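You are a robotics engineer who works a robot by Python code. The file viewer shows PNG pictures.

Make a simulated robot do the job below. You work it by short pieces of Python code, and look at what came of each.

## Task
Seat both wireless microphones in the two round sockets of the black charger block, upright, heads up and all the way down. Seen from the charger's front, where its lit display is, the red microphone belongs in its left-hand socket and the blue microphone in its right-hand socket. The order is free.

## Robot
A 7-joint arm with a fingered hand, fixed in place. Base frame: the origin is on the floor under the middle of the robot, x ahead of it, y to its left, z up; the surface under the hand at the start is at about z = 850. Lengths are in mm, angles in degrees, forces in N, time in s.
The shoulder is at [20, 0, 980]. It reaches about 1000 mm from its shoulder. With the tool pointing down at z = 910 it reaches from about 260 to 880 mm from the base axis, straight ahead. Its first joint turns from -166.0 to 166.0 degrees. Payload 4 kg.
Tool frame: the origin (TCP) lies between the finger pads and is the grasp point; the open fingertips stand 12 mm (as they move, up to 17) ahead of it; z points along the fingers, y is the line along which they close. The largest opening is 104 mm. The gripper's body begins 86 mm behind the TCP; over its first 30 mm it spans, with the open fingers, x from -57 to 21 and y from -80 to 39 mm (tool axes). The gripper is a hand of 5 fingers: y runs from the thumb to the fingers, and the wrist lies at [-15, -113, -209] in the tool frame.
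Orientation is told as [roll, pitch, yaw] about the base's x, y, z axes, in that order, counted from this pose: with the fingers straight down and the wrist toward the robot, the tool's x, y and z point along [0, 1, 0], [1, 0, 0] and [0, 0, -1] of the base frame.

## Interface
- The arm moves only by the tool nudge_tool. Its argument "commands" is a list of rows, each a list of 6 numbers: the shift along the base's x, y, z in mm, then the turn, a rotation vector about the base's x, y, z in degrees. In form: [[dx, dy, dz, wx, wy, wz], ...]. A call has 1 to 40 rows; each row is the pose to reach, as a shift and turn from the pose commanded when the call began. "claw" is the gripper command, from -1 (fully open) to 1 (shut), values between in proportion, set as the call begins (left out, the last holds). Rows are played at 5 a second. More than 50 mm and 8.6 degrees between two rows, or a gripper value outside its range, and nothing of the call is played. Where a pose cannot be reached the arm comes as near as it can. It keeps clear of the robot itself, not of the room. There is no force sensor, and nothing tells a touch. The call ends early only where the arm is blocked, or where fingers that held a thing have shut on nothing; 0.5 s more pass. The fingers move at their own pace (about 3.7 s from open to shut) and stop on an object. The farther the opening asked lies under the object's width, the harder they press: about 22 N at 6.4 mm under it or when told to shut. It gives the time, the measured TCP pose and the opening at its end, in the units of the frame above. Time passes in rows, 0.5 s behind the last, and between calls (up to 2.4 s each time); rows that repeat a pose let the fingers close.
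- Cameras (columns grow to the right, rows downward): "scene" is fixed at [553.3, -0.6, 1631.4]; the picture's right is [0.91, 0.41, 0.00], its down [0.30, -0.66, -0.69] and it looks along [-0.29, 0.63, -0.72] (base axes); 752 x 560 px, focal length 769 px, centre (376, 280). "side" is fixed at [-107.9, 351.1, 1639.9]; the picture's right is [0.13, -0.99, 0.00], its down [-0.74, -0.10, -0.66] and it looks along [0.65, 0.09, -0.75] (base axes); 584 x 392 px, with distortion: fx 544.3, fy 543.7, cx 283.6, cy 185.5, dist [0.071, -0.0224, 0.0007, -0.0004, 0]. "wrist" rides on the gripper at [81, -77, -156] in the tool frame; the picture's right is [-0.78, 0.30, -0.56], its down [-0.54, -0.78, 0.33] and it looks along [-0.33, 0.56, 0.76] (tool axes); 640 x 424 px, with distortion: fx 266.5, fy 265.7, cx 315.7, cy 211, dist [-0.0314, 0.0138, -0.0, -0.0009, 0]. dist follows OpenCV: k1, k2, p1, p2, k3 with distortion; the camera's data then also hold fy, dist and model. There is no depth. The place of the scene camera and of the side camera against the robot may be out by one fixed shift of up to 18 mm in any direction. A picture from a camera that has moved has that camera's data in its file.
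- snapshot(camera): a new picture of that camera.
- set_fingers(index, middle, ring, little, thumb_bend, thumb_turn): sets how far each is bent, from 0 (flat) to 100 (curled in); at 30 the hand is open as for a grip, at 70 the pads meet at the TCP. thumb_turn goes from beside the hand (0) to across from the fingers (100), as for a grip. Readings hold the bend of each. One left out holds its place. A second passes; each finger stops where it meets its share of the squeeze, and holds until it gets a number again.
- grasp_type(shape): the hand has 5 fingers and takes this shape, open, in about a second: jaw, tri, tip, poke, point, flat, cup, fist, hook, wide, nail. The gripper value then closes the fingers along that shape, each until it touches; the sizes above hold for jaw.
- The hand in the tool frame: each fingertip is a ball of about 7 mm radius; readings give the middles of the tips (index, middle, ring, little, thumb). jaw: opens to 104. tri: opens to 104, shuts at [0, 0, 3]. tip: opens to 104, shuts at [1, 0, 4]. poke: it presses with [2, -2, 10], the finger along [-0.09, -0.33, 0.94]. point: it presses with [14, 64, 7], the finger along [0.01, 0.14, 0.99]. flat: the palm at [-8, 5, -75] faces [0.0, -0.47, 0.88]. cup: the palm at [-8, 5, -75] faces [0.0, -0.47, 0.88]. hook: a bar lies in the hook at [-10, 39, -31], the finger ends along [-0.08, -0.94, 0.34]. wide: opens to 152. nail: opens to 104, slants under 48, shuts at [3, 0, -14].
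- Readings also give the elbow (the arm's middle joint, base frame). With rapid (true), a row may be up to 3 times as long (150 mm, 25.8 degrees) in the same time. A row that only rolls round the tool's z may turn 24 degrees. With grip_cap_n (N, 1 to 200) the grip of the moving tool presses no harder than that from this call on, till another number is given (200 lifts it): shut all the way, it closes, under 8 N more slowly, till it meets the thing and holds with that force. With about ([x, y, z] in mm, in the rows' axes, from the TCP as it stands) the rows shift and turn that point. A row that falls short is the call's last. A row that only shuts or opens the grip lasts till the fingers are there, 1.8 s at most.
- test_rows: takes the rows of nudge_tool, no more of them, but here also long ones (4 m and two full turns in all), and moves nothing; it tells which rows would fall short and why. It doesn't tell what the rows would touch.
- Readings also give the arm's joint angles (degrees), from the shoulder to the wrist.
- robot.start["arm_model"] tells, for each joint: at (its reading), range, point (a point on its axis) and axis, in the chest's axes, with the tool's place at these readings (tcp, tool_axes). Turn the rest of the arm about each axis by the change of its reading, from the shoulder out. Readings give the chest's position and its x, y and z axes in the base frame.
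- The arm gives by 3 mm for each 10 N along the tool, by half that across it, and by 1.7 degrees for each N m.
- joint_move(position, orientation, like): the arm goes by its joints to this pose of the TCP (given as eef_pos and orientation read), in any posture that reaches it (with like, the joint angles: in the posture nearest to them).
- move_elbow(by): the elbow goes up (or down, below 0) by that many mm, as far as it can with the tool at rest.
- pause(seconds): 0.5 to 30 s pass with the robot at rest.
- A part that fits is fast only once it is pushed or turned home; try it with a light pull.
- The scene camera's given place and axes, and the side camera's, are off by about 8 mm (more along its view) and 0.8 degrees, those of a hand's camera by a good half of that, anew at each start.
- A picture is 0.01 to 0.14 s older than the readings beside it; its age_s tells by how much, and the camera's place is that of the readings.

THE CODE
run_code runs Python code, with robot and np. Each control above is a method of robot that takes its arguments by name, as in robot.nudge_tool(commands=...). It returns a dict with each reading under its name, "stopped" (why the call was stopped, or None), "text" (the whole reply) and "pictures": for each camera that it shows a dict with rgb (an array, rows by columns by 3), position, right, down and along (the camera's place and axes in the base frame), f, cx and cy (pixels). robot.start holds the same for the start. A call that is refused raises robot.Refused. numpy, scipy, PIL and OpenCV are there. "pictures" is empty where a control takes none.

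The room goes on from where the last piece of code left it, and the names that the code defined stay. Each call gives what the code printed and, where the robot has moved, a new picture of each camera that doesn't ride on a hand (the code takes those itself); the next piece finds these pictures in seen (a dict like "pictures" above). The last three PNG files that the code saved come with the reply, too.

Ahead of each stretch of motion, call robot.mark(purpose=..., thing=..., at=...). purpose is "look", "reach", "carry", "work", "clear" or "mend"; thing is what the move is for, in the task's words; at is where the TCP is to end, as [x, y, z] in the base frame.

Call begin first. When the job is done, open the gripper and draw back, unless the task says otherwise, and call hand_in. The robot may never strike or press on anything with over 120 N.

Request:
begin()

```text
The code runs in /workdir/runs/start0.
clock: 0.0
eef_pos: [470.8, 157.6, 1167.2]
orientation: [0.0, -0.1, 0.0]
finger_gap: 103.7
shape: jaw
bend: [30.0, 30.0, 30.0, 30.0, 30.0, 97.0]
fingertips: [[6.1, 58.3, 3.3], [-11.3, 59.2, 5.2], [-28.5, 59.2, 0.3], [-43.0, 56.8, -19.1], [-0.1, -59.4, 2.0]]
joint angles: [69.4, -16.9, 74.6, 89.7, 12.2, 58.0, 6.9]
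elbow: [-20.3, 102.6, 1342.7]
chest position: [-0.6, -0.5, 980.1]
chest axes: [[1.0, 0.0, 0.0], [0.0, 1.0, 0.0], [0.0, 0.0, 1.0]]
at 0 s; pictures: scene, side
```

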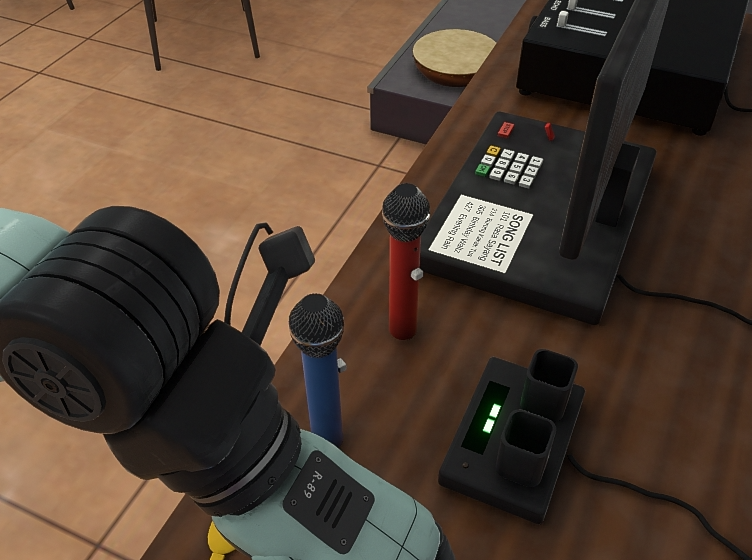

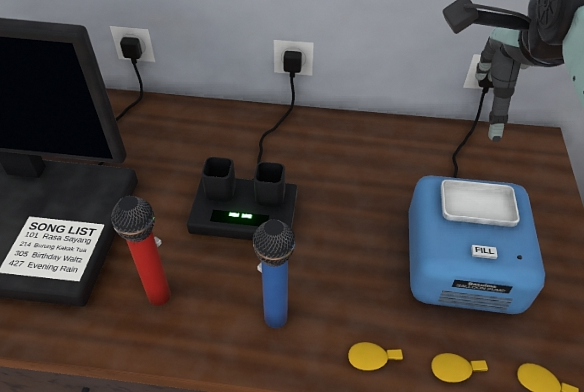

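```python
from PIL import Image
import cv2
print(robot.start.keys())
for k,v in robot.start.items():
    if k not in('pictures','text'): print(k,v)
P=robot.start['pictures']
for c,p in P.items():
    print(c,{k:v for k,v in p.items() if k!='rgb'})
w=robot.snapshot(camera='wrist')
print({k:v for k,v in w['pictures']['wrist'].items() if k!='rgb'})
def crop(p,box,s,name):
    im=Image.fromarray(p['rgb']).crop(box)
    im=im.resize((im.width*s,im.height*s),Image.BICUBIC); im.save(name)
crop(P['scene'],(270,160,610,540),3,'a.png')
crop(P['side'],(90,140,330,340),5,'b.png')
crop(w['pictures']['wrist'],(0,0,640,424),2,'c.png')
```

```text
dict_keys(['stopped', 'text', 'clock', 'eef_pos', 'orientation', 'finger_gap', 'shape', 'bend', 'fingertips', 'joint angles', 'elbow', 'chest position', 'chest axes', 'pictures', 'arm_model'])
stopped None
clock 0.0
eef_pos [470.8, 157.6, 1167.2]
orientation [0.0, -0.1, 0.0]
finger_gap 103.7
shape jaw
bend [30.0, 30.0, 30.0, 30.0, 30.0, 97.0]
fingertips [[6.1, 58.3, 3.3], [-11.3, 59.2, 5.2], [-28.5, 59.2, 0.3], [-43.0, 56.8, -19.1], [-0.1, -59.4, 2.0]]
joint angles [69.4, -16.9, 74.6, 89.7, 12.2, 58.0, 6.9]
elbow [-20.3, 102.6, 1342.7]
chest position [-0.6, -0.5, 980.1]
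chest axes [[1.0, 0.0, 0.0], [0.0, 1.0, 0.0], [0.0, 0.0, 1.0]]
arm_model {'at': [69.4, -16.94, 74.56, 89.67, 12.2, 57.99, 6.91], 'range': [[-164.0, 164.0], [-84.0, 118.0], [-147.0, 147.0], [2.0, 152.0], [-164.0, 164.0], [-115.0, 115.0], [-172.0, 172.0]], 'point': [[20.0, 0.0, -190.0], [20.0, 0.0, 0.0], [8.3, 31.1, 109.1], [-19.0, 103.7, 363.5], [101.6, 116.1, 373.6], [357.7, 142.5, 395.1], [399.8, 142.6, 339.2]], 'axis': [[0.0, 0.0, -1.0], [0.936, 0.3519, 0.0], [-0.1026, 0.2728, 0.9566], [-0.0752, 0.9568, -0.2809], [0.9913, 0.1023, 0.0831], [-0.0964, 0.9927, -0.0725], [0.6017, 0.0001, -0.7987]], 'slides': [False, False, False, False, False, False, False], 'tcp': [471.1, 157.6, 185.8], 'tool_axes': [[-0.0003, 1.0, -0.0001], [1.0, 0.0003, -0.0002], [-0.0002, -0.0001, -1.0]]}
scene {'position': array([ 5.5330e+02, -6.0000e-01,  1.6314e+03]), 'right': array([0.9108, 0.4129, 0.    ]), 'down': array([ 0.2984, -0.6582, -0.6912]), 'along': array([-0.2854,  0.6295, -0.7227]), 'f': 769.3, 'cx': 376.0, 'cy': 280.0, 'age_s': 0.048}
wrist {'position': array([ 393.1,  239.4, 1321.7]), 'right': array([ 0.2959, -0.7761,  0.557 ]), 'down': array([-0.7775, -0.5344, -0.3316]), 'along': array([ 0.5548, -0.335 , -0.7615]), 'f': 266.5, 'cx': 315.7, 'cy': 211.0, 'fy': 265.7, 'dist': array([-0.0314,  0.0138, -0.    , -0.0009,  0.    ]), 'model': 'radial', 'age_s': 0.028}
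side {'position': array([-107.9,  351.1, 1639.9]), 'right': array([ 0.131 , -0.9914,  0.    ]), 'down': array([-0.7447, -0.0984, -0.6601]), 'along': array([ 0.6544,  0.0865, -0.7512]), 'f': 544.3, 'cx': 283.6, 'cy': 185.5, 'fy': 543.7, 'dist': array([ 0.071 , -0.0224,  0.0007, -0.0004,  0.    ]), 'model': 'radial', 'age_s': 0.025}
{'position': array([ 393.1,  239.4, 1321.7]), 'right': array([ 0.2959, -0.7761,  0.557 ]), 'down': array([-0.7775, -0.5344, -0.3316]), 'along': array([ 0.5548, -0.335 , -0.7615]), 'f': 266.5, 'cx': 315.7, 'cy': 211.0, 'fy': 265.7, 'dist': array([-0.0314,  0.0138, -0.    , -0.0009,  0.    ]), 'model': 'radial', 'age_s': 0.028}
at 0 s; pictures: a.png, b.png, c.png
```

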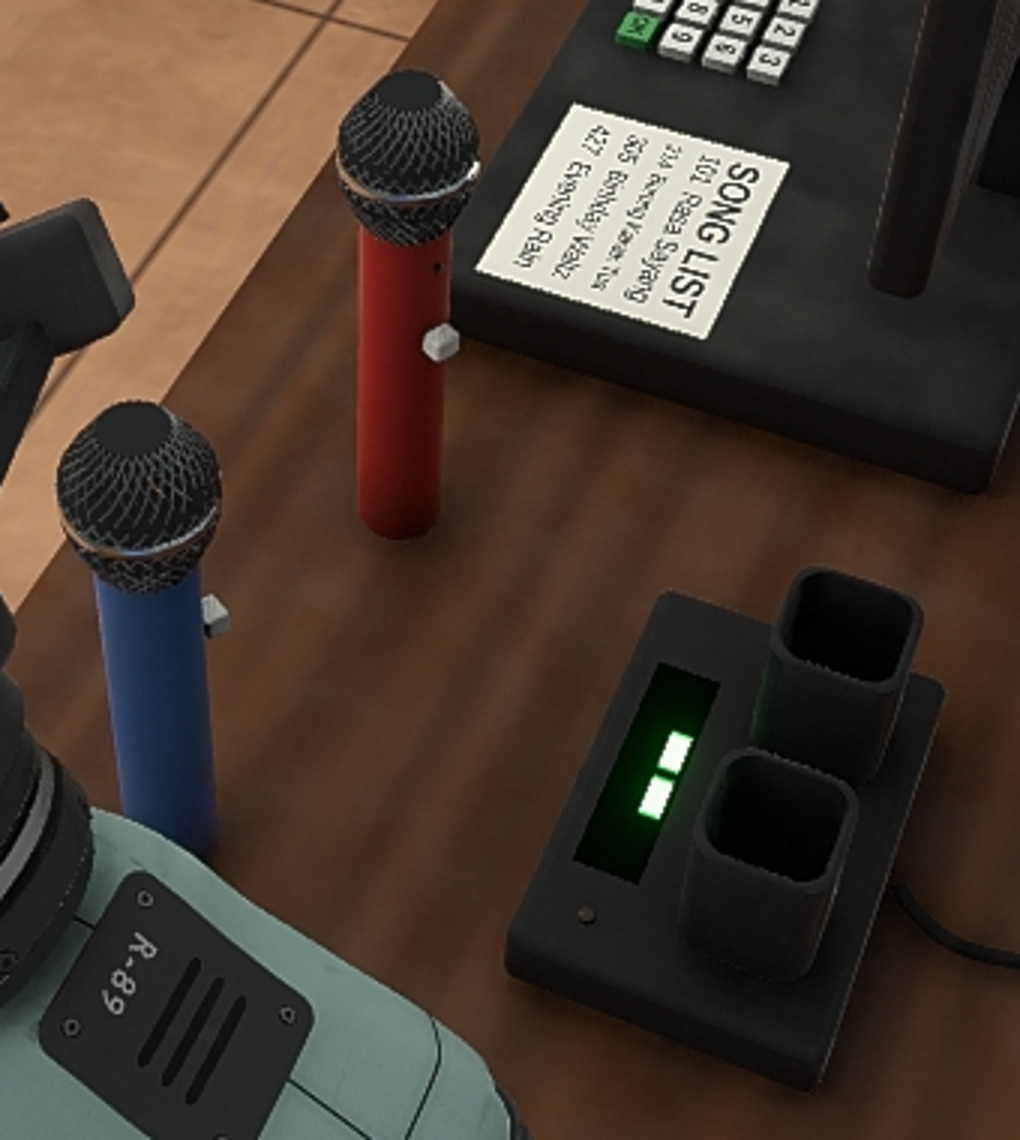

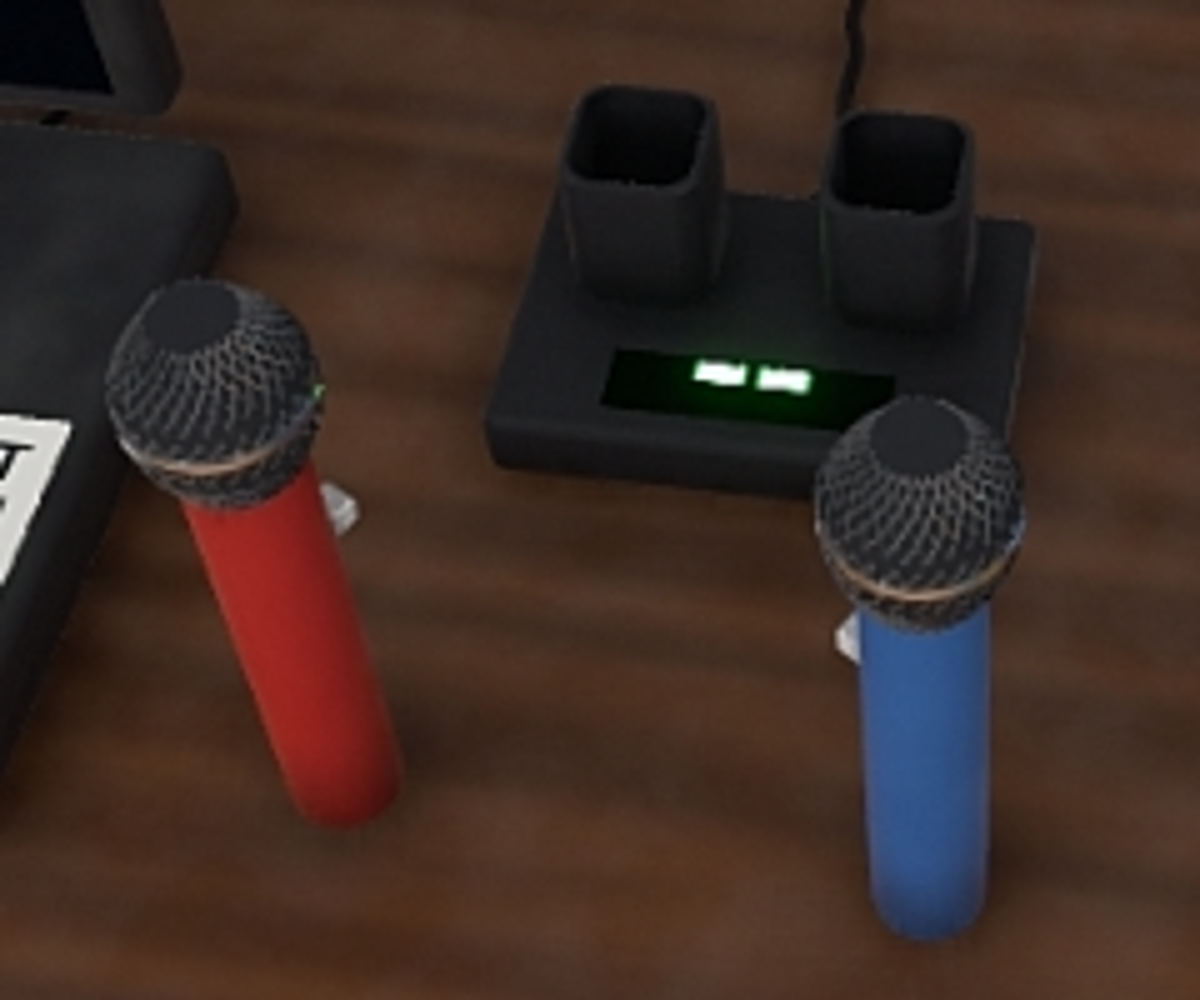

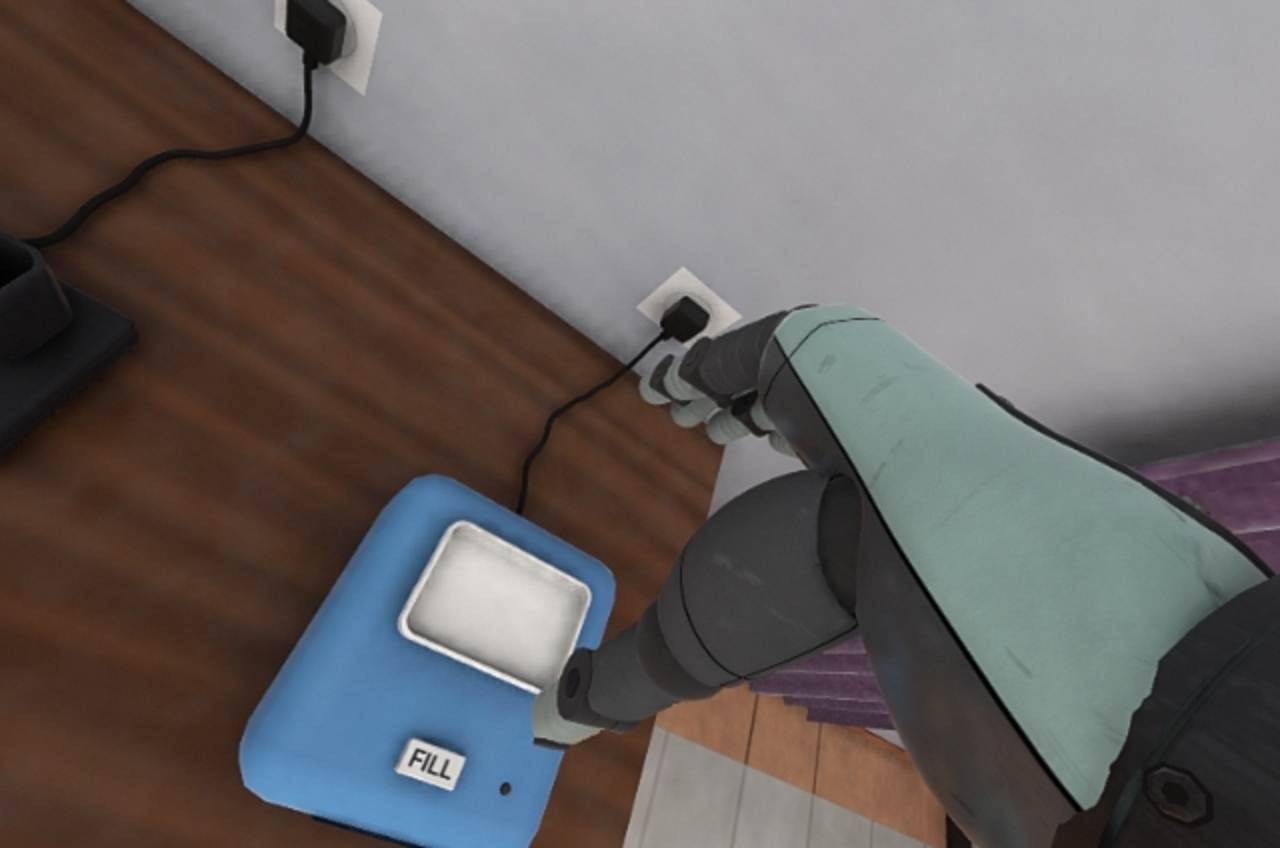

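```python
from scipy.spatial.transform import Rotation as Rot
from scipy.optimize import least_squares
def Kd(p):
    K=np.array([[p['f'],0,p['cx']],[0,p.get('fy',p['f']),p['cy']],[0,0,1.]])
    return K,np.array(p.get('dist',np.zeros(5)),float)
def Rc(p): return np.array([p['right'],p['down'],p['along']],float)
def ray(p,uv):
    K,d=Kd(p)
    n=cv2.undistortPoints(np.array([[uv]],float),K,d)[0,0]
    v=Rc(p).T@np.array([n[0],n[1],1]); return np.array(p['position'],float),v/np.linalg.norm(v)
def proj(p,X):
    K,d=Kd(p); X=np.atleast_2d(X).astype(float)
    c=(X-p['position'])@Rc(p).T
    return cv2.projectPoints(c,np.zeros(3),np.zeros(3),K,d)[0][:,0]
def tri(obs):
    A=np.zeros((3,3));b=np.zeros(3);rs=[ray(p,uv) for p,uv in obs]
    for o,v in rs:
        M=np.eye(3)-np.outer(v,v);A+=M;b+=M@o
    X=np.linalg.solve(A,b)
    return X.round(1),[round(float(np.linalg.norm(np.cross(X-o,v))),1) for o,v in rs]
def atz(p,uv,z):
    o,v=ray(p,uv); return (o+v*(z-o[2])/v[2]).round(1)
S0,D0,W0=P['scene'],P['side'],w['pictures']['wrist']
a=lambda x,y:(270+x/3-.5,160+y/3-.5)
b=lambda x,y:(90+x/5-.5,140+y/5-.5)
pts={'redtop':(a(408,90),b(190,316)),'bluetop':(a(137,429),b(917,436)),
'redhead':(a(409,158),b(214,392)),'bluehead':(a(140,496),b(919,512)),
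'redsw':(a(441,343),b(338,508)),'bluesw':(a(213,614),b(853,637)),
'sockL':(a(846,626),b(640,135)),'sockR':(a(776,818),b(899,162)),
'led1':(a(677,751),b(720,374)),'led2':(a(656,798),b(784,379)),
'redbase':(a(399,510),b(347,785)),
'cFL':(a(665,592),b(489,418)),'cBR':(a(822,1060),b(1034,224))}
for k,(u,v) in pts.items(): print(k,tri([(S0,u),(D0,v)]))
def enh(p,box,s,name,g=0.55):
    im=(255*(p['rgb']/255.)**g).astype(np.uint8)
    im=Image.fromarray(im).crop(box)
    im=im.resize((im.width*s,im.height*s),Image.BICUBIC); im.save(name)
enh(S0,(430,335,600,535),6,'a.png')
enh(D0,(180,145,310,250),8,'b.png')
crop(D0,(384,0,584,160),5,'c.png')
```

```text
redtop (array([ 312.9,  609.9, 1091.3]), [1.3, 1.3])
bluetop (array([ 299.8,  418.8, 1091.5]), [0.3, 0.3])
redhead (array([ 313.9,  611. , 1057.8]), [1.3, 1.3])
bluehead (array([ 299.2,  418.5, 1059.4]), [0.1, 0.1])
redsw (array([335. , 597.8, 978.3]), [0.5, 0.5])
bluesw (array([311.6, 440.6, 976.9]), [0.2, 0.2])
sockL (array([517. , 548.1, 954.1]), [1.0, 1.0])
sockR (array([517. , 458.1, 953.7]), [0.5, 0.5])
led1 (array([469.9, 516.3, 886.5]), [0.1, 0.1])
led2 (array([469.7, 493. , 887.2]), [0.6, 0.6])
redbase (array([314.4, 611.5, 850.7]), [0.1, 0.1])
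cFL (array([441.2, 591.4, 884.1]), [1.3, 1.3])
cBR (array([555.7, 415.4, 885.4]), [0.4, 0.4])
at 0 s; pictures: a.png, b.png, c.png
```

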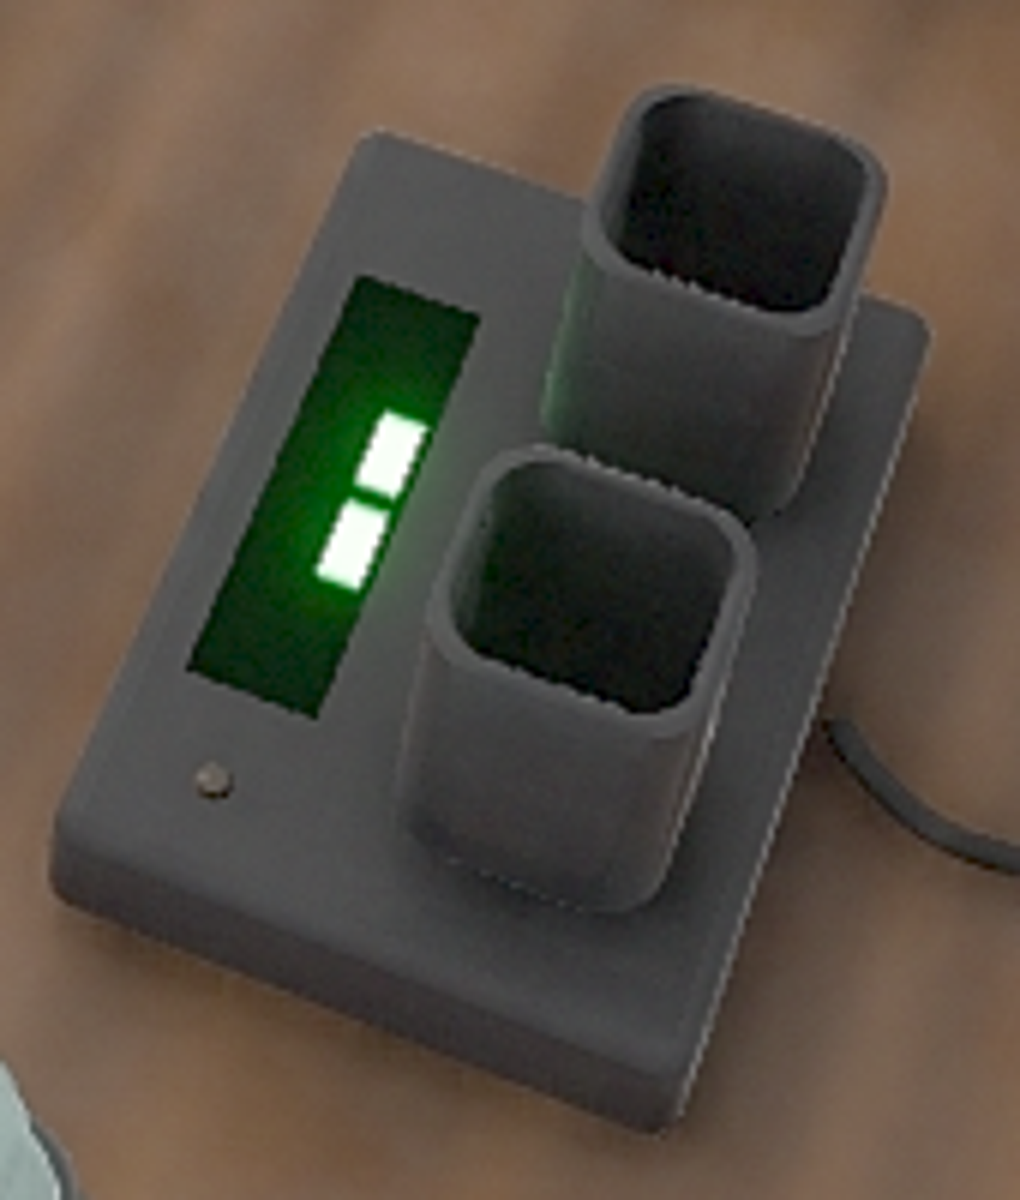

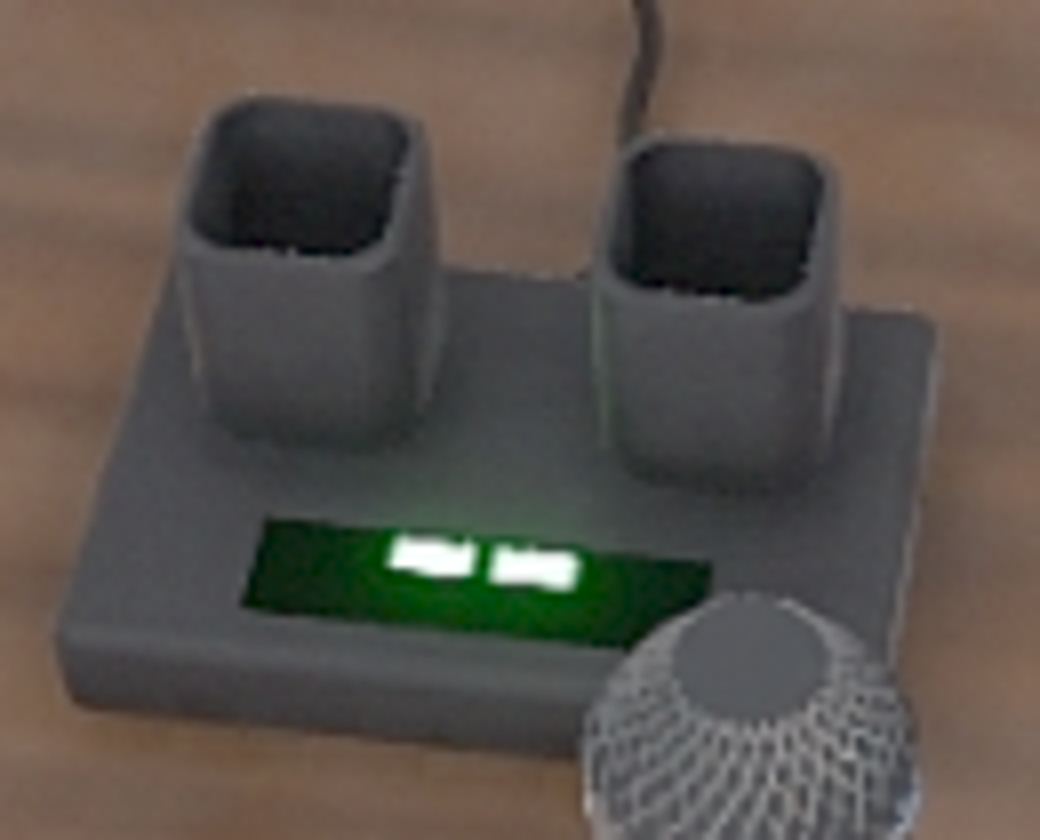

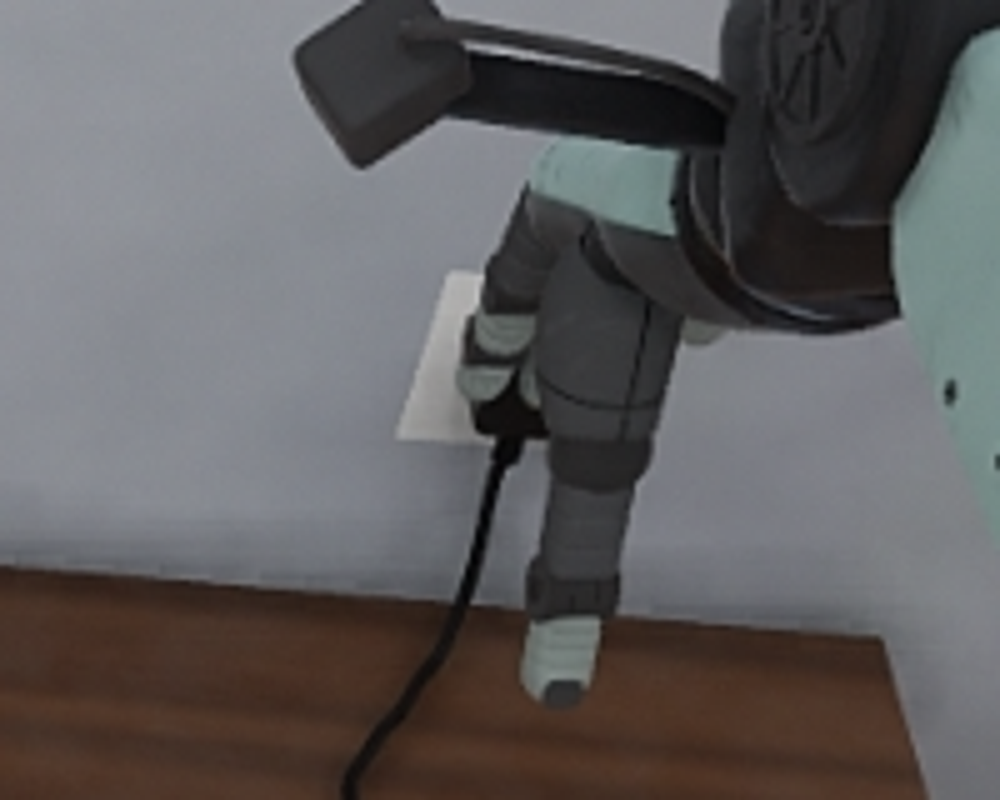

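```python
A=lambda x,y:(430+x/6-.5,335+y/6-.5)
B=lambda x,y:(180+x/8-.5,145+y/8-.5)
for n,uv in dict(f=(468,540),b=(718,632),l=(628,480),r=(555,686)).items(): print('sockR inner',n,atz(S0,A(*uv),954))
for n,uv in dict(f=(618,165),b=(850,238),l=(770,112),r=(700,288)).items(): print('sockL inner',n,atz(S0,A(*uv),954))
def dist(p,X): return (np.array(X)-p['position'])@p['along']
print('head',143/3*dist(S0,[314,611,1055])/769.3,166/3*dist(S0,[299,418,1055])/769.3,210/5*dist(D0,[299,418,1055])/544.3)
print('body',92/3*dist(S0,[314,611,1010])/769.3,81/3*dist(S0,[314,611,860])/769.3,130/5*dist(D0,[299,418,1000])/544.3,116/5*dist(D0,[299,418,860])/544.3)
print('monitor low corner',tri([(S0,(568,254)),(D0,(121,160))]))
print('monitor top corner', [atz(D0,(88,28),z) for z in (1150,1200,1250)])
enh(S0,(370,175,445,295),9,'a.png')
enh(S0,(280,285,355,385),10,'b.png')
enh(D0,(240,210,310,340),9,'c.png')
```

```text
sockR inner f [494.8 457.4 954. ]
sockR inner b [538.9 457.4 954. ]
sockR inner l [516.4 480.7 954. ]
sockR inner r [516.8 435.9 954. ]
sockL inner f [495.2 546.6 954. ]
sockL inner b [538.4 547.9 954. ]
sockL inner l [517.4 570.3 954. ]
sockL inner r [516.6 525.8 954. ]
head 53.89764118895967 54.13576550110491 54.897008598199534
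body 35.97181264352876 35.47550812426882 35.957435862575785 36.56773045746831
monitor low corner (array([489.6, 705.1, 977.8]), [0.2, 0.2])
monitor top corner [array([ 607.1,  757. , 1150. ]), array([ 534.1,  715.6, 1200. ]), array([ 461.1,  674.2, 1250. ])]
at 0 s; pictures: a.png, b.png, c.png
```

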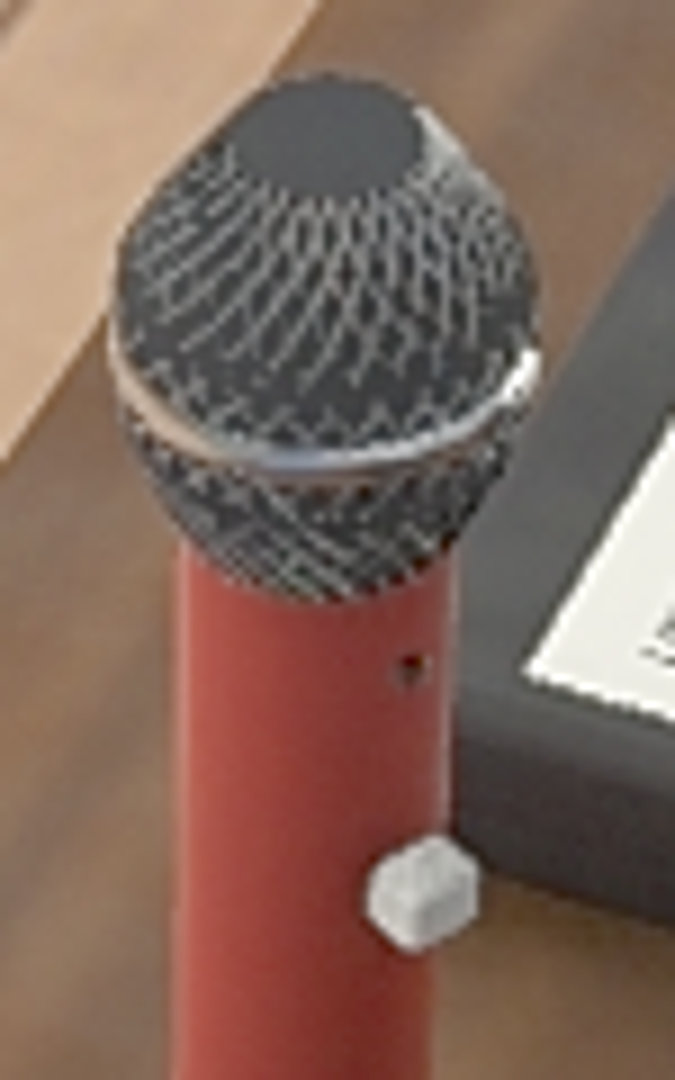

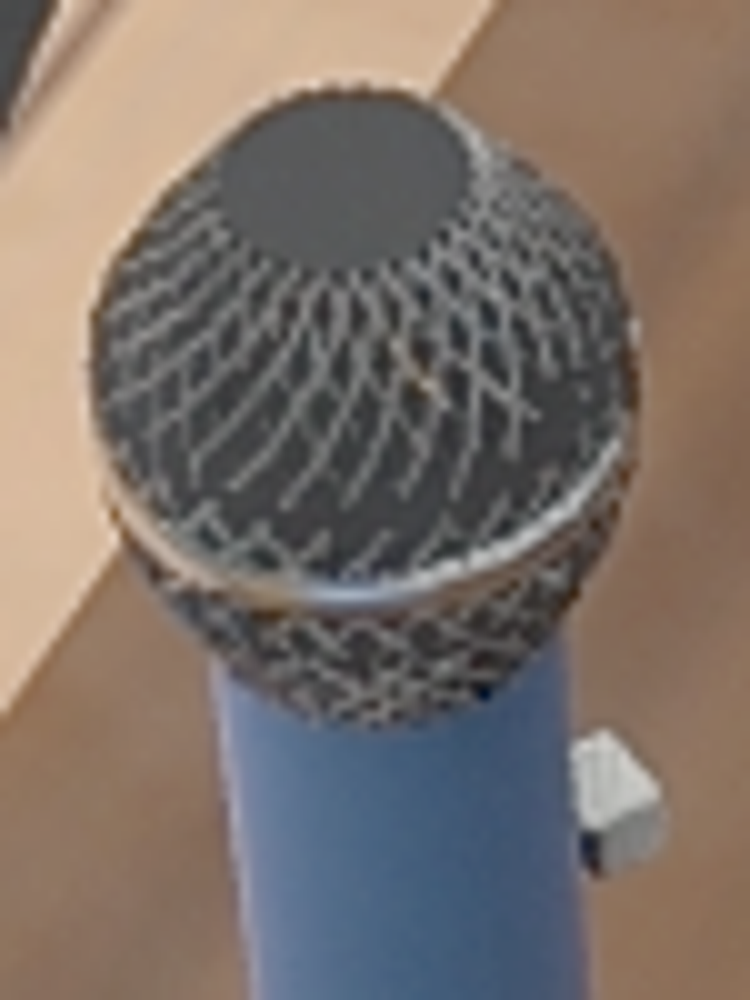

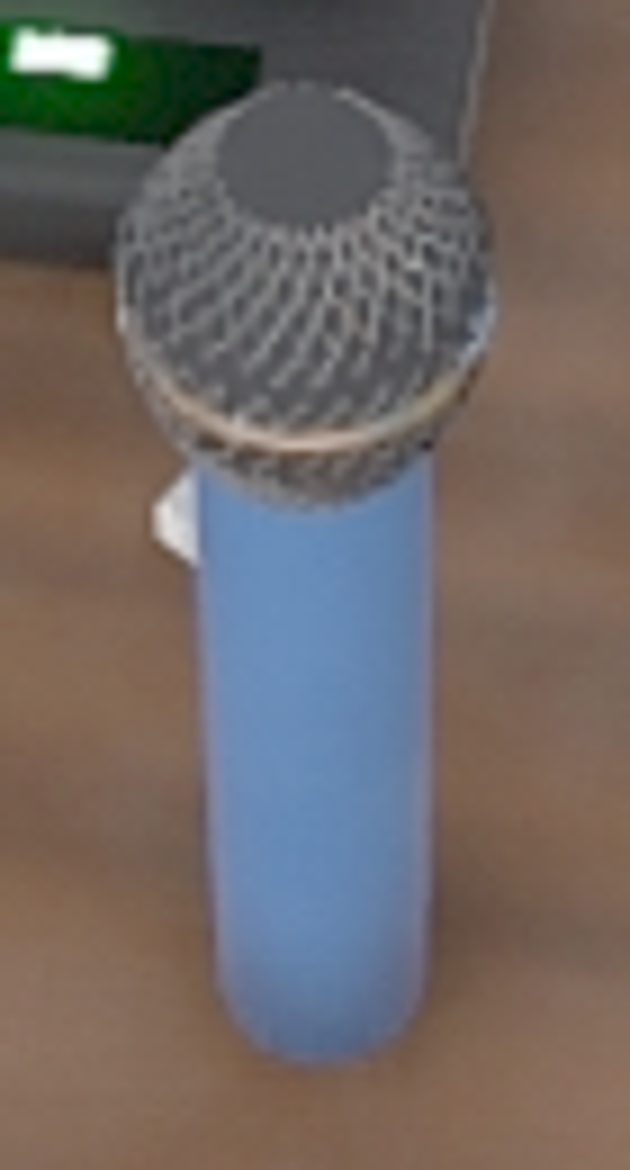

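```python
from scipy.interpolate import CubicSpline
R0=np.array([[0,1,0],[1,0,0],[0,0,-1.]]).T
def Rof(rpy): return Rot.from_euler('xyz',rpy,degrees=True)
def toolR(r): return Rof(r['orientation']).as_matrix()@R0
cmdP=np.array([471.,157.6,1166.5]); cmdR=Rof([0,0,0])
def rowto(p,rpy): return list(np.array(p)-cmdP)+list((Rof(rpy)*cmdR.inv()).as_rotvec(degrees=True))
O=[0,-5,45]
t=robot.test_rows(commands=[rowto(p,O) for p in ([314,611,1135],[314,611,1055],[314,611,1170],[525,555,1180],[517,548,1085])])
print(t['text'])
def show(r):
    for k in ('stopped','clock','eef_pos','orientation','finger_gap','bend','fingertips','joint angles','elbow'): print(k,r.get(k))
def plan(way,rpy=None,v=30,rad=40,nmin=3):
    pts=[cmdP]+[np.array(p,float) for p in way]
    path=[pts[0]]
    for i in range(1,len(pts)-1):
        a_,b_,c_=pts[i-1:i+2]
        r1=min(rad,np.linalg.norm(b_-a_)*.5);r2=min(rad,np.linalg.norm(c_-b_)*.5)
        p0=b_+(a_-b_)/np.linalg.norm(a_-b_)*r1;p2=b_+(c_-b_)/np.linalg.norm(c_-b_)*r2
        for s in np.linspace(0,1,15): path.append((1-s)**2*p0+2*s*(1-s)*b_+s*s*p2)
    path.append(pts[-1]);path=np.array(path)
    L=np.r_[0,np.cumsum(np.linalg.norm(np.diff(path,axis=0),axis=1)+1e-9)]
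    rv=np.zeros(3) if rpy is None else (Rof(rpy)*cmdR.inv()).as_rotvec(degrees=True)
    n=int(min(40,max(nmin,np.ceil(1.5*L[-1]/v),np.ceil(1.5*np.linalg.norm(rv)/7))))
    rows=[]
    for i in range(1,n+1):
        u=i/n;s=3*u*u-2*u**3
        p=np.array([np.interp(s*L[-1],L,path[:,j]) for j in range(3)])
        rows.append([float(x) for x in np.r_[p-cmdP,rv*s]])
    return rows
def play(rows,**kw):
    global cmdP,cmdR,last
    r=robot.nudge_tool(commands=rows,**kw)
    cmdP=cmdP+np.array(rows[-1][:3]);cmdR=Rot.from_rotvec(rows[-1][3:],degrees=True)*cmdR
    last=r;show(r);print('cmd',cmdP.round(1))
    if r['stopped']: print(r['text'])
    return r
```

```text
every row is in reach
fingertips at the last pose, as now bent (base frame): [[554.0, 593.0, 1086.0], [567.0, 582.0, 1085.0], [578.0, 570.0, 1089.0], [587.0, 557.0, 1108.0], [476.0, 507.0, 1077.0]]
at 0 s; pictures: scene, side
```

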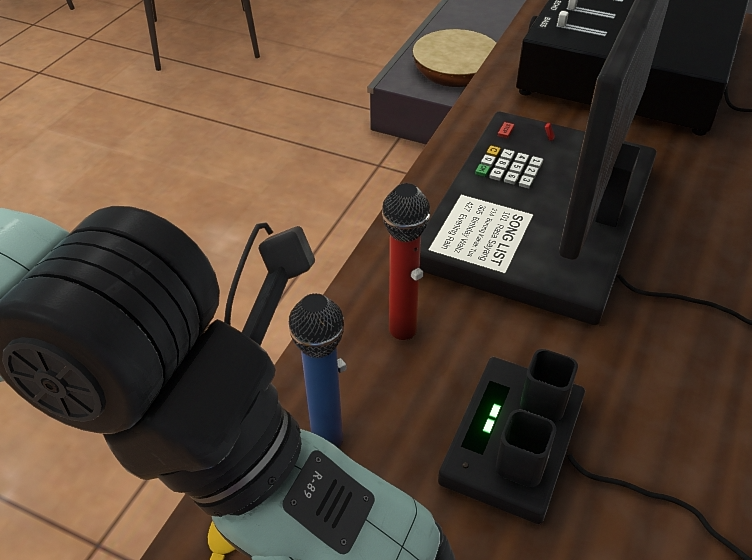

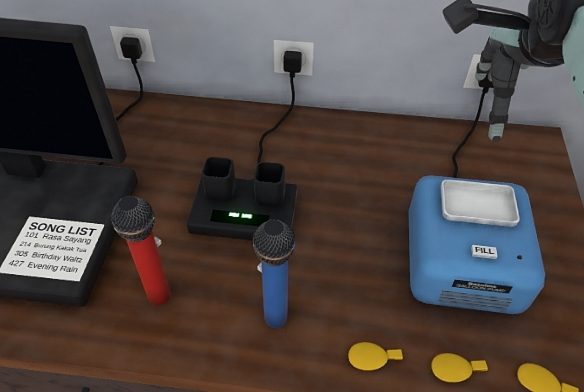

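```python
robot.mark(purpose='reach',thing='red microphone',at=[312,613,1130])
r=robot.grasp_type(shape='tri');show(r)
r=play(plan([[335,550,1160],[312,613,1130]],O,v=45))
r1=r
W1=robot.snapshot(camera='wrist')['pictures']['wrist']
enh(W1,(0,0,640,424),2,'c.png',0.7)
```

```text
stopped None
clock 0.9
eef_pos [470.8, 157.5, 1167.3]
orientation [0.0, -0.1, 0.0]
finger_gap 102.1
bend [31.0, 30.0, 92.0, 92.0, 30.0, 97.0]
fingertips [[8.4, 57.3, 2.6], [-8.5, 58.9, 4.0], [-24.9, -7.5, -50.1], [-36.3, -9.6, -56.5], [-0.1, -59.4, 2.0]]
joint angles [69.4, -17.0, 74.5, 89.7, 12.2, 58.0, 6.9]
elbow [-18.3, 103.9, 1346.4]
stopped None
clock 4.8
eef_pos [311.3, 612.1, 1129.9]
orientation [-0.1, -4.7, 44.9]
finger_gap 102.1
bend [31.0, 30.0, 95.0, 96.0, 30.0, 97.0]
fingertips [[8.4, 57.3, 2.6], [-8.5, 58.9, 4.0], [-25.3, -7.0, -55.0], [-37.3, -8.0, -61.8], [-0.5, -60.0, 2.3]]
joint angles [78.6, -39.2, 113.8, 61.6, 33.9, 56.5, 2.4]
elbow [-28.0, 234.6, 1274.3]
cmd [ 312.  613. 1130.]
at 5 s; pictures: scene, side, c.png
```

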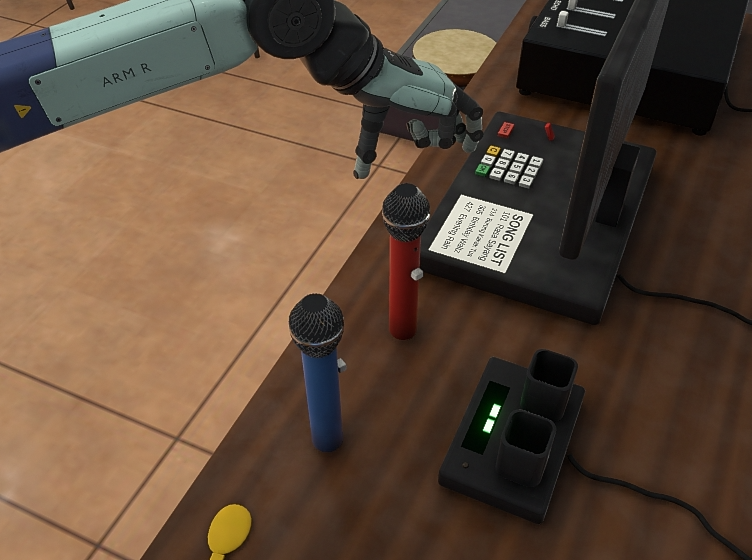

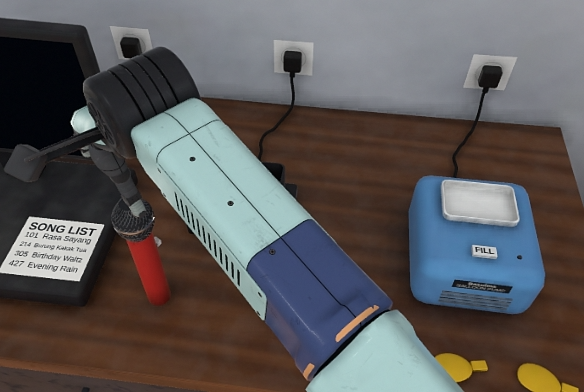

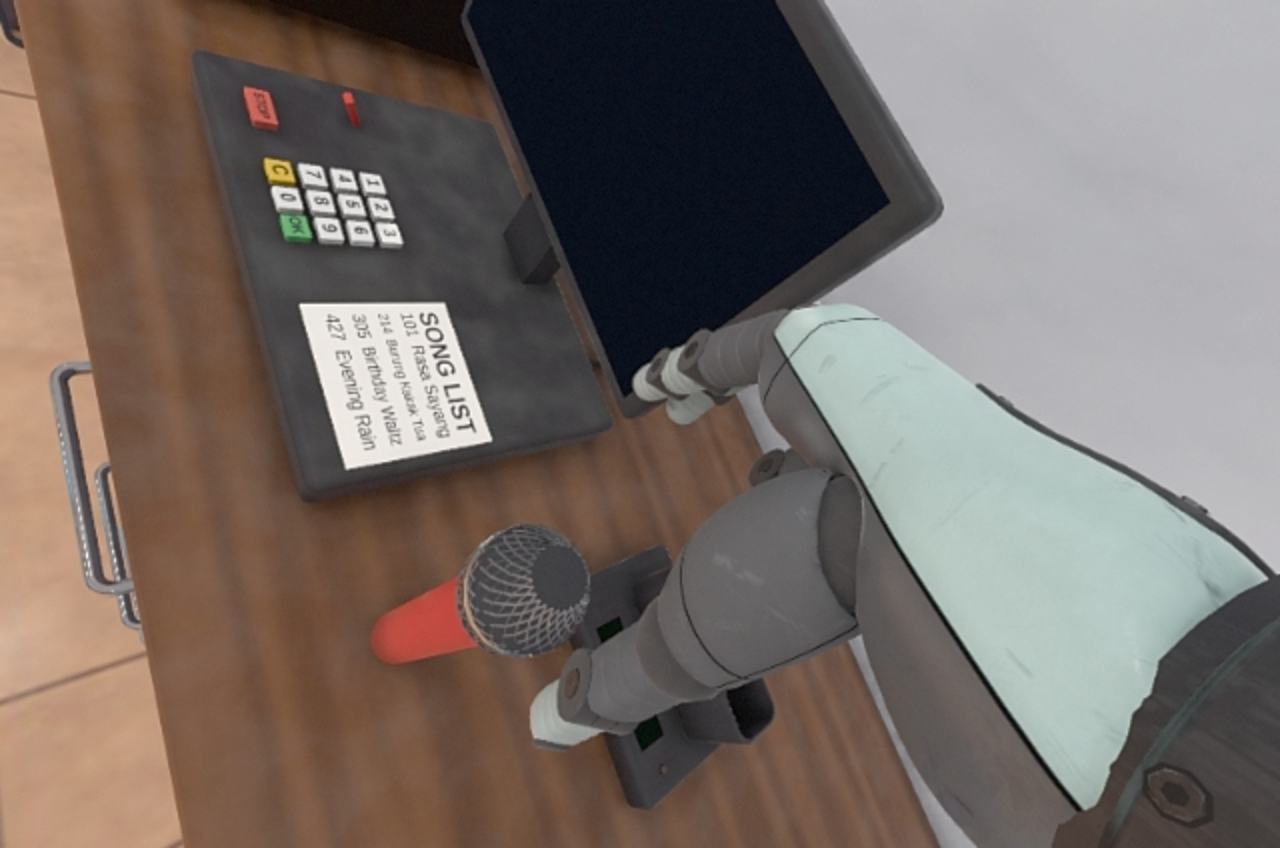

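```python
from PIL import ImageDraw
S1,D1=seen['scene'],seen['side']
def tips(r): return np.array(r['eef_pos'])+np.array(r['fingertips'])@toolR(r).T
def over(p,box,s,name,balls=(),lines=(),g=0.6):
    im=(255*(p['rgb']/255.)**g).astype(np.uint8)
    im=Image.fromarray(im).crop(box); im=im.resize((im.width*s,im.height*s),Image.BICUBIC)
    d=ImageDraw.Draw(im)
    T=lambda X:(proj(p,X)+.5-np.array(box[:2]))*s
    for X,rad in balls:
        u=T(X)[0];rr=max(2,rad*p['f']/dist(p,X)*s)
        d.ellipse([u[0]-rr,u[1]-rr,u[0]+rr,u[1]+rr],outline=(255,255,0))
    for L in lines:
        for u in T(L): d.ellipse([u[0]-1,u[1]-1,u[0]+1,u[1]+1],fill=(0,255,255))
    im.save(name);return im
def circ(c,r,n=48): 
    t=np.linspace(0,2*np.pi,n,endpoint=False);return np.array(c)+r*np.c_[np.cos(t),np.sin(t),0*t]
bl=[(X,7) for X in tips(r1)]
ln=[circ([313.5,610.5,1091],12),circ([313.7,611,1057],27),circ([314,611,851],18)]
over(S1,(335,90,505,260),6,'a.png',bl,ln)
over(D1,(60,100,200,260),6,'b.png',bl,ln)
over(W1,(170,160,400,410),5,'c.png',bl,ln+[circ([517,458,954],22)])
print(tips(r1))
```

```text
[[ 345.97703786  658.50849318 1131.98921183]
 [ 359.11705109  647.74070133 1130.75442009]
 [ 320.95428395  586.13889652 1184.18541155]
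 [ 328.31450539  576.54923057 1190.90147047]
 [ 269.43173277  569.66608418 1122.69229671]]
at 5 s; pictures: a.png, b.png, c.png
```

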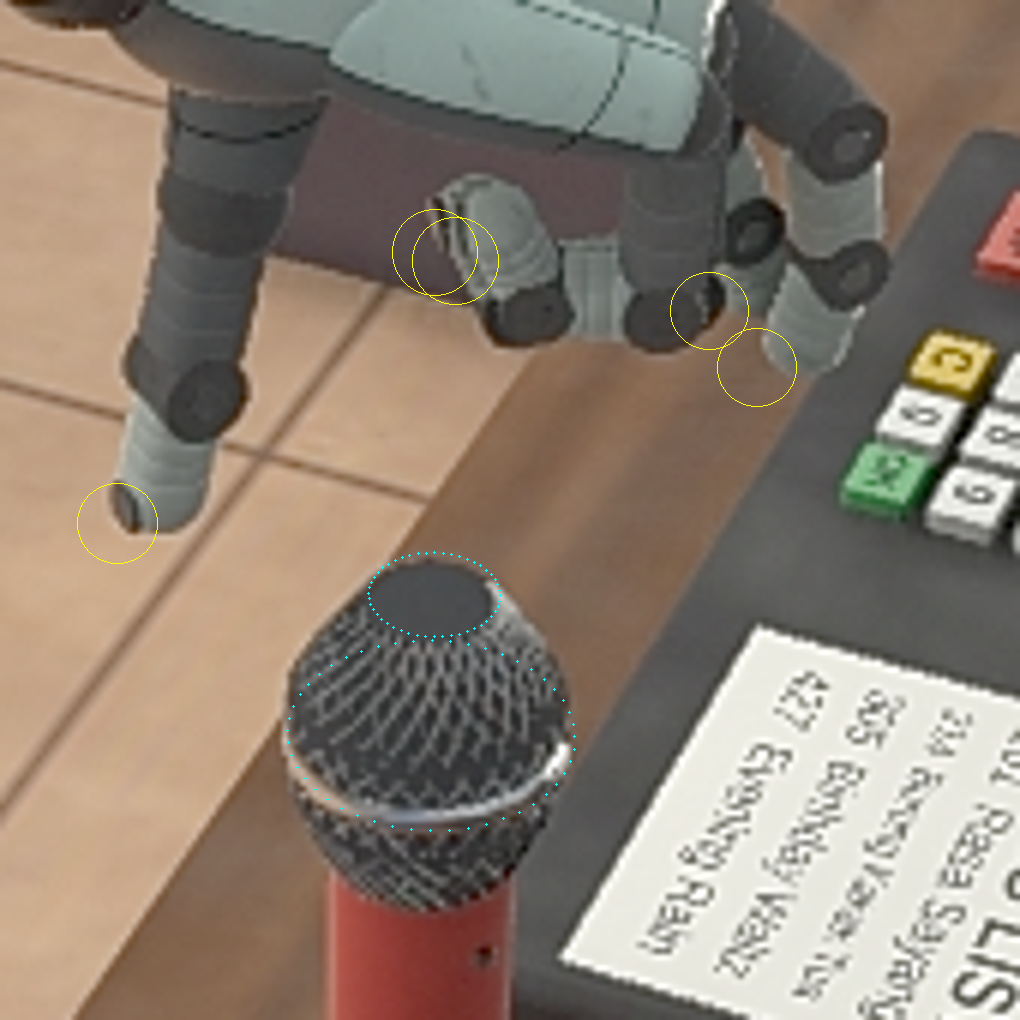

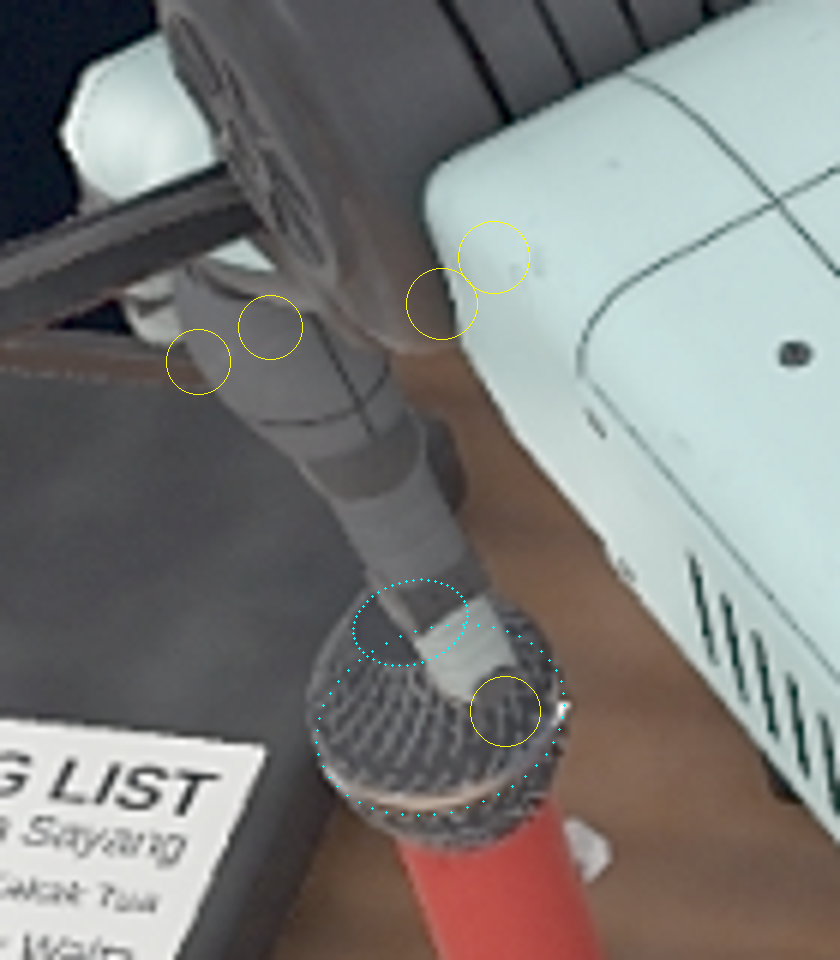

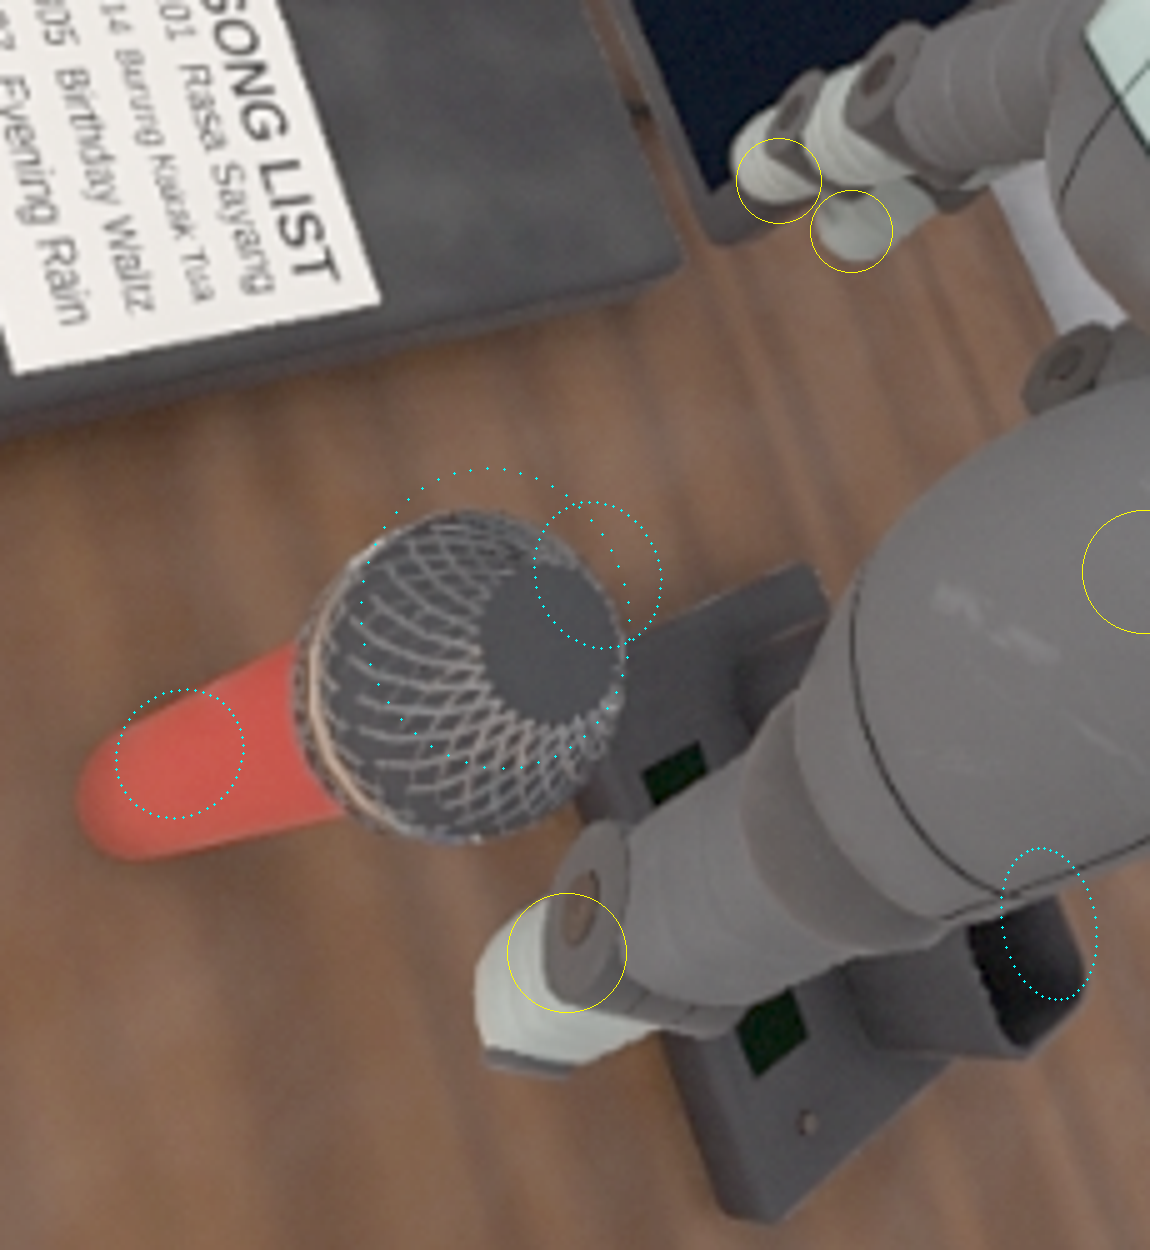

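```python
def tiles(items,name,h=12,s=10,cols=5,g=0.6):
    n=len(items);W=2*h*s;im=Image.new('RGB',(cols*W,((n+cols-1)//cols)*W))
    for i,(lab,p,uv) in enumerate(items):
        M=np.array([[1/s,0,uv[0]-h],[0,1/s,uv[1]-h]])
        t=cv2.warpAffine((255*(p['rgb']/255.)**g).astype(np.uint8),M,(W,W),flags=cv2.INTER_CUBIC|cv2.WARP_INVERSE_MAP)
        t=Image.fromarray(t);d=ImageDraw.Draw(t);c=h*s
        d.line([c-5,c,c+5,c],fill=(255,0,255));d.line([c,c-5,c,c+5],fill=(255,0,255))
        d.text((3,3),f'{lab} {uv[0]:.1f},{uv[1]:.1f}',fill=(255,255,0));d.rectangle([0,0,W-1,W-1],outline=(0,0,255))
        im.paste(t,((i%cols)*W,(i//cols)*W))
    im.save(name)
def sub(p,uv,w=3):
    g=cv2.cvtColor(p['rgb'],cv2.COLOR_RGB2GRAY)
    return tuple(cv2.cornerSubPix(g,np.array([[uv]],np.float32),(w,w),(-1,-1),(3,40,.01))[0,0].astype(float))
IM={'S':S1,'D':D0,'D1':D1,'W0':W0,'W1':W1}
F={'pFR':{'S':(428,250),'D':(-1,272),'W1':(172,234)},
'pBR':{'S':(505,272),'D':(82,282),'W1':(246,220.5)},
}
# paper corners: front-right, back-right, back-left, front-left
F={'pFR':{'S':(428,250),'D':(82,282),'W1':(172,234)},
'pBR':{'S':(505,272),'D':(103.5,224),'W1':(246,220.5)},
'pBL':{'S':(533,214),'D':(29,216),'W1':(222,151)},
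'pFL':{'S':(461,194),'W1':(149.5,151.5)}}
for k in F:
    for c in F[k]: F[k][c]=sub(IM[c],F[k][c])
Cw=lambda x,y:(170+x/5-.5,160+y/5-.5)
F.update({'redtop':{'S':(335+432/6-.5,90+598/6-.5),'D':b(190,316),'W1':Cw(553,641)},
'bluetop':{'S':(280+34.6-.5,285+17.9-.5),'D':(240+304/9-.5,210+157/9-.5)},
'dFL':{'S':A(358,275),'D':B(241,606),'W1':Cw(641,770)},
'dBL':{'S':A(482,316),'D':B(266,518),'W1':Cw(699,740)},
'dFR':{'S':A(186,668),'W1':Cw(758,1078)},
'dBR':{'S':A(317,719),'D':B(713,562),'W1':Cw(808,1035)},
'dot':{'S':A(212,779),'W1':Cw(808,1121)},
'led1':{'S':A(392,455),'D':B(432,556)},'led2':{'S':A(352,546),'D':B(535,567)},
'sockL':{'S':A(734,203),'D':B(300,180)},'sockR':{'S':A(592,585),'D':B(718,221)},
'fill':{'D':(484.5,251),'W0':(215,380.5)},
'pled':{'D':(519.5,257),'W0':(252,394)},
'ok':{'S':(482,169),'W1':(146,113)},'C':{'S':(493,150),'W1':(138.5,85)},'k3':{'S':(525,180.5),'W1':(194.5,116.5)},
'o1':{'D1':(471,54),'W0':(341.5,133)},'o2':{'D1':(464,87),'W0':(318,153)},
'o3':{'D':(312,76),'W0':(181.5,47.5)},'o4':{'D':(313.5,42.5),'W0':(190.5,6.5)}})
it=[(k+c,IM[c],uv) for k in F for c,uv in F[k].items()]
tiles(it[:20],'a.png');tiles(it[20:40],'b.png');tiles(it[40:],'c.png')
```

```text
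at 5 s; pictures: a.png, b.png, c.png
```

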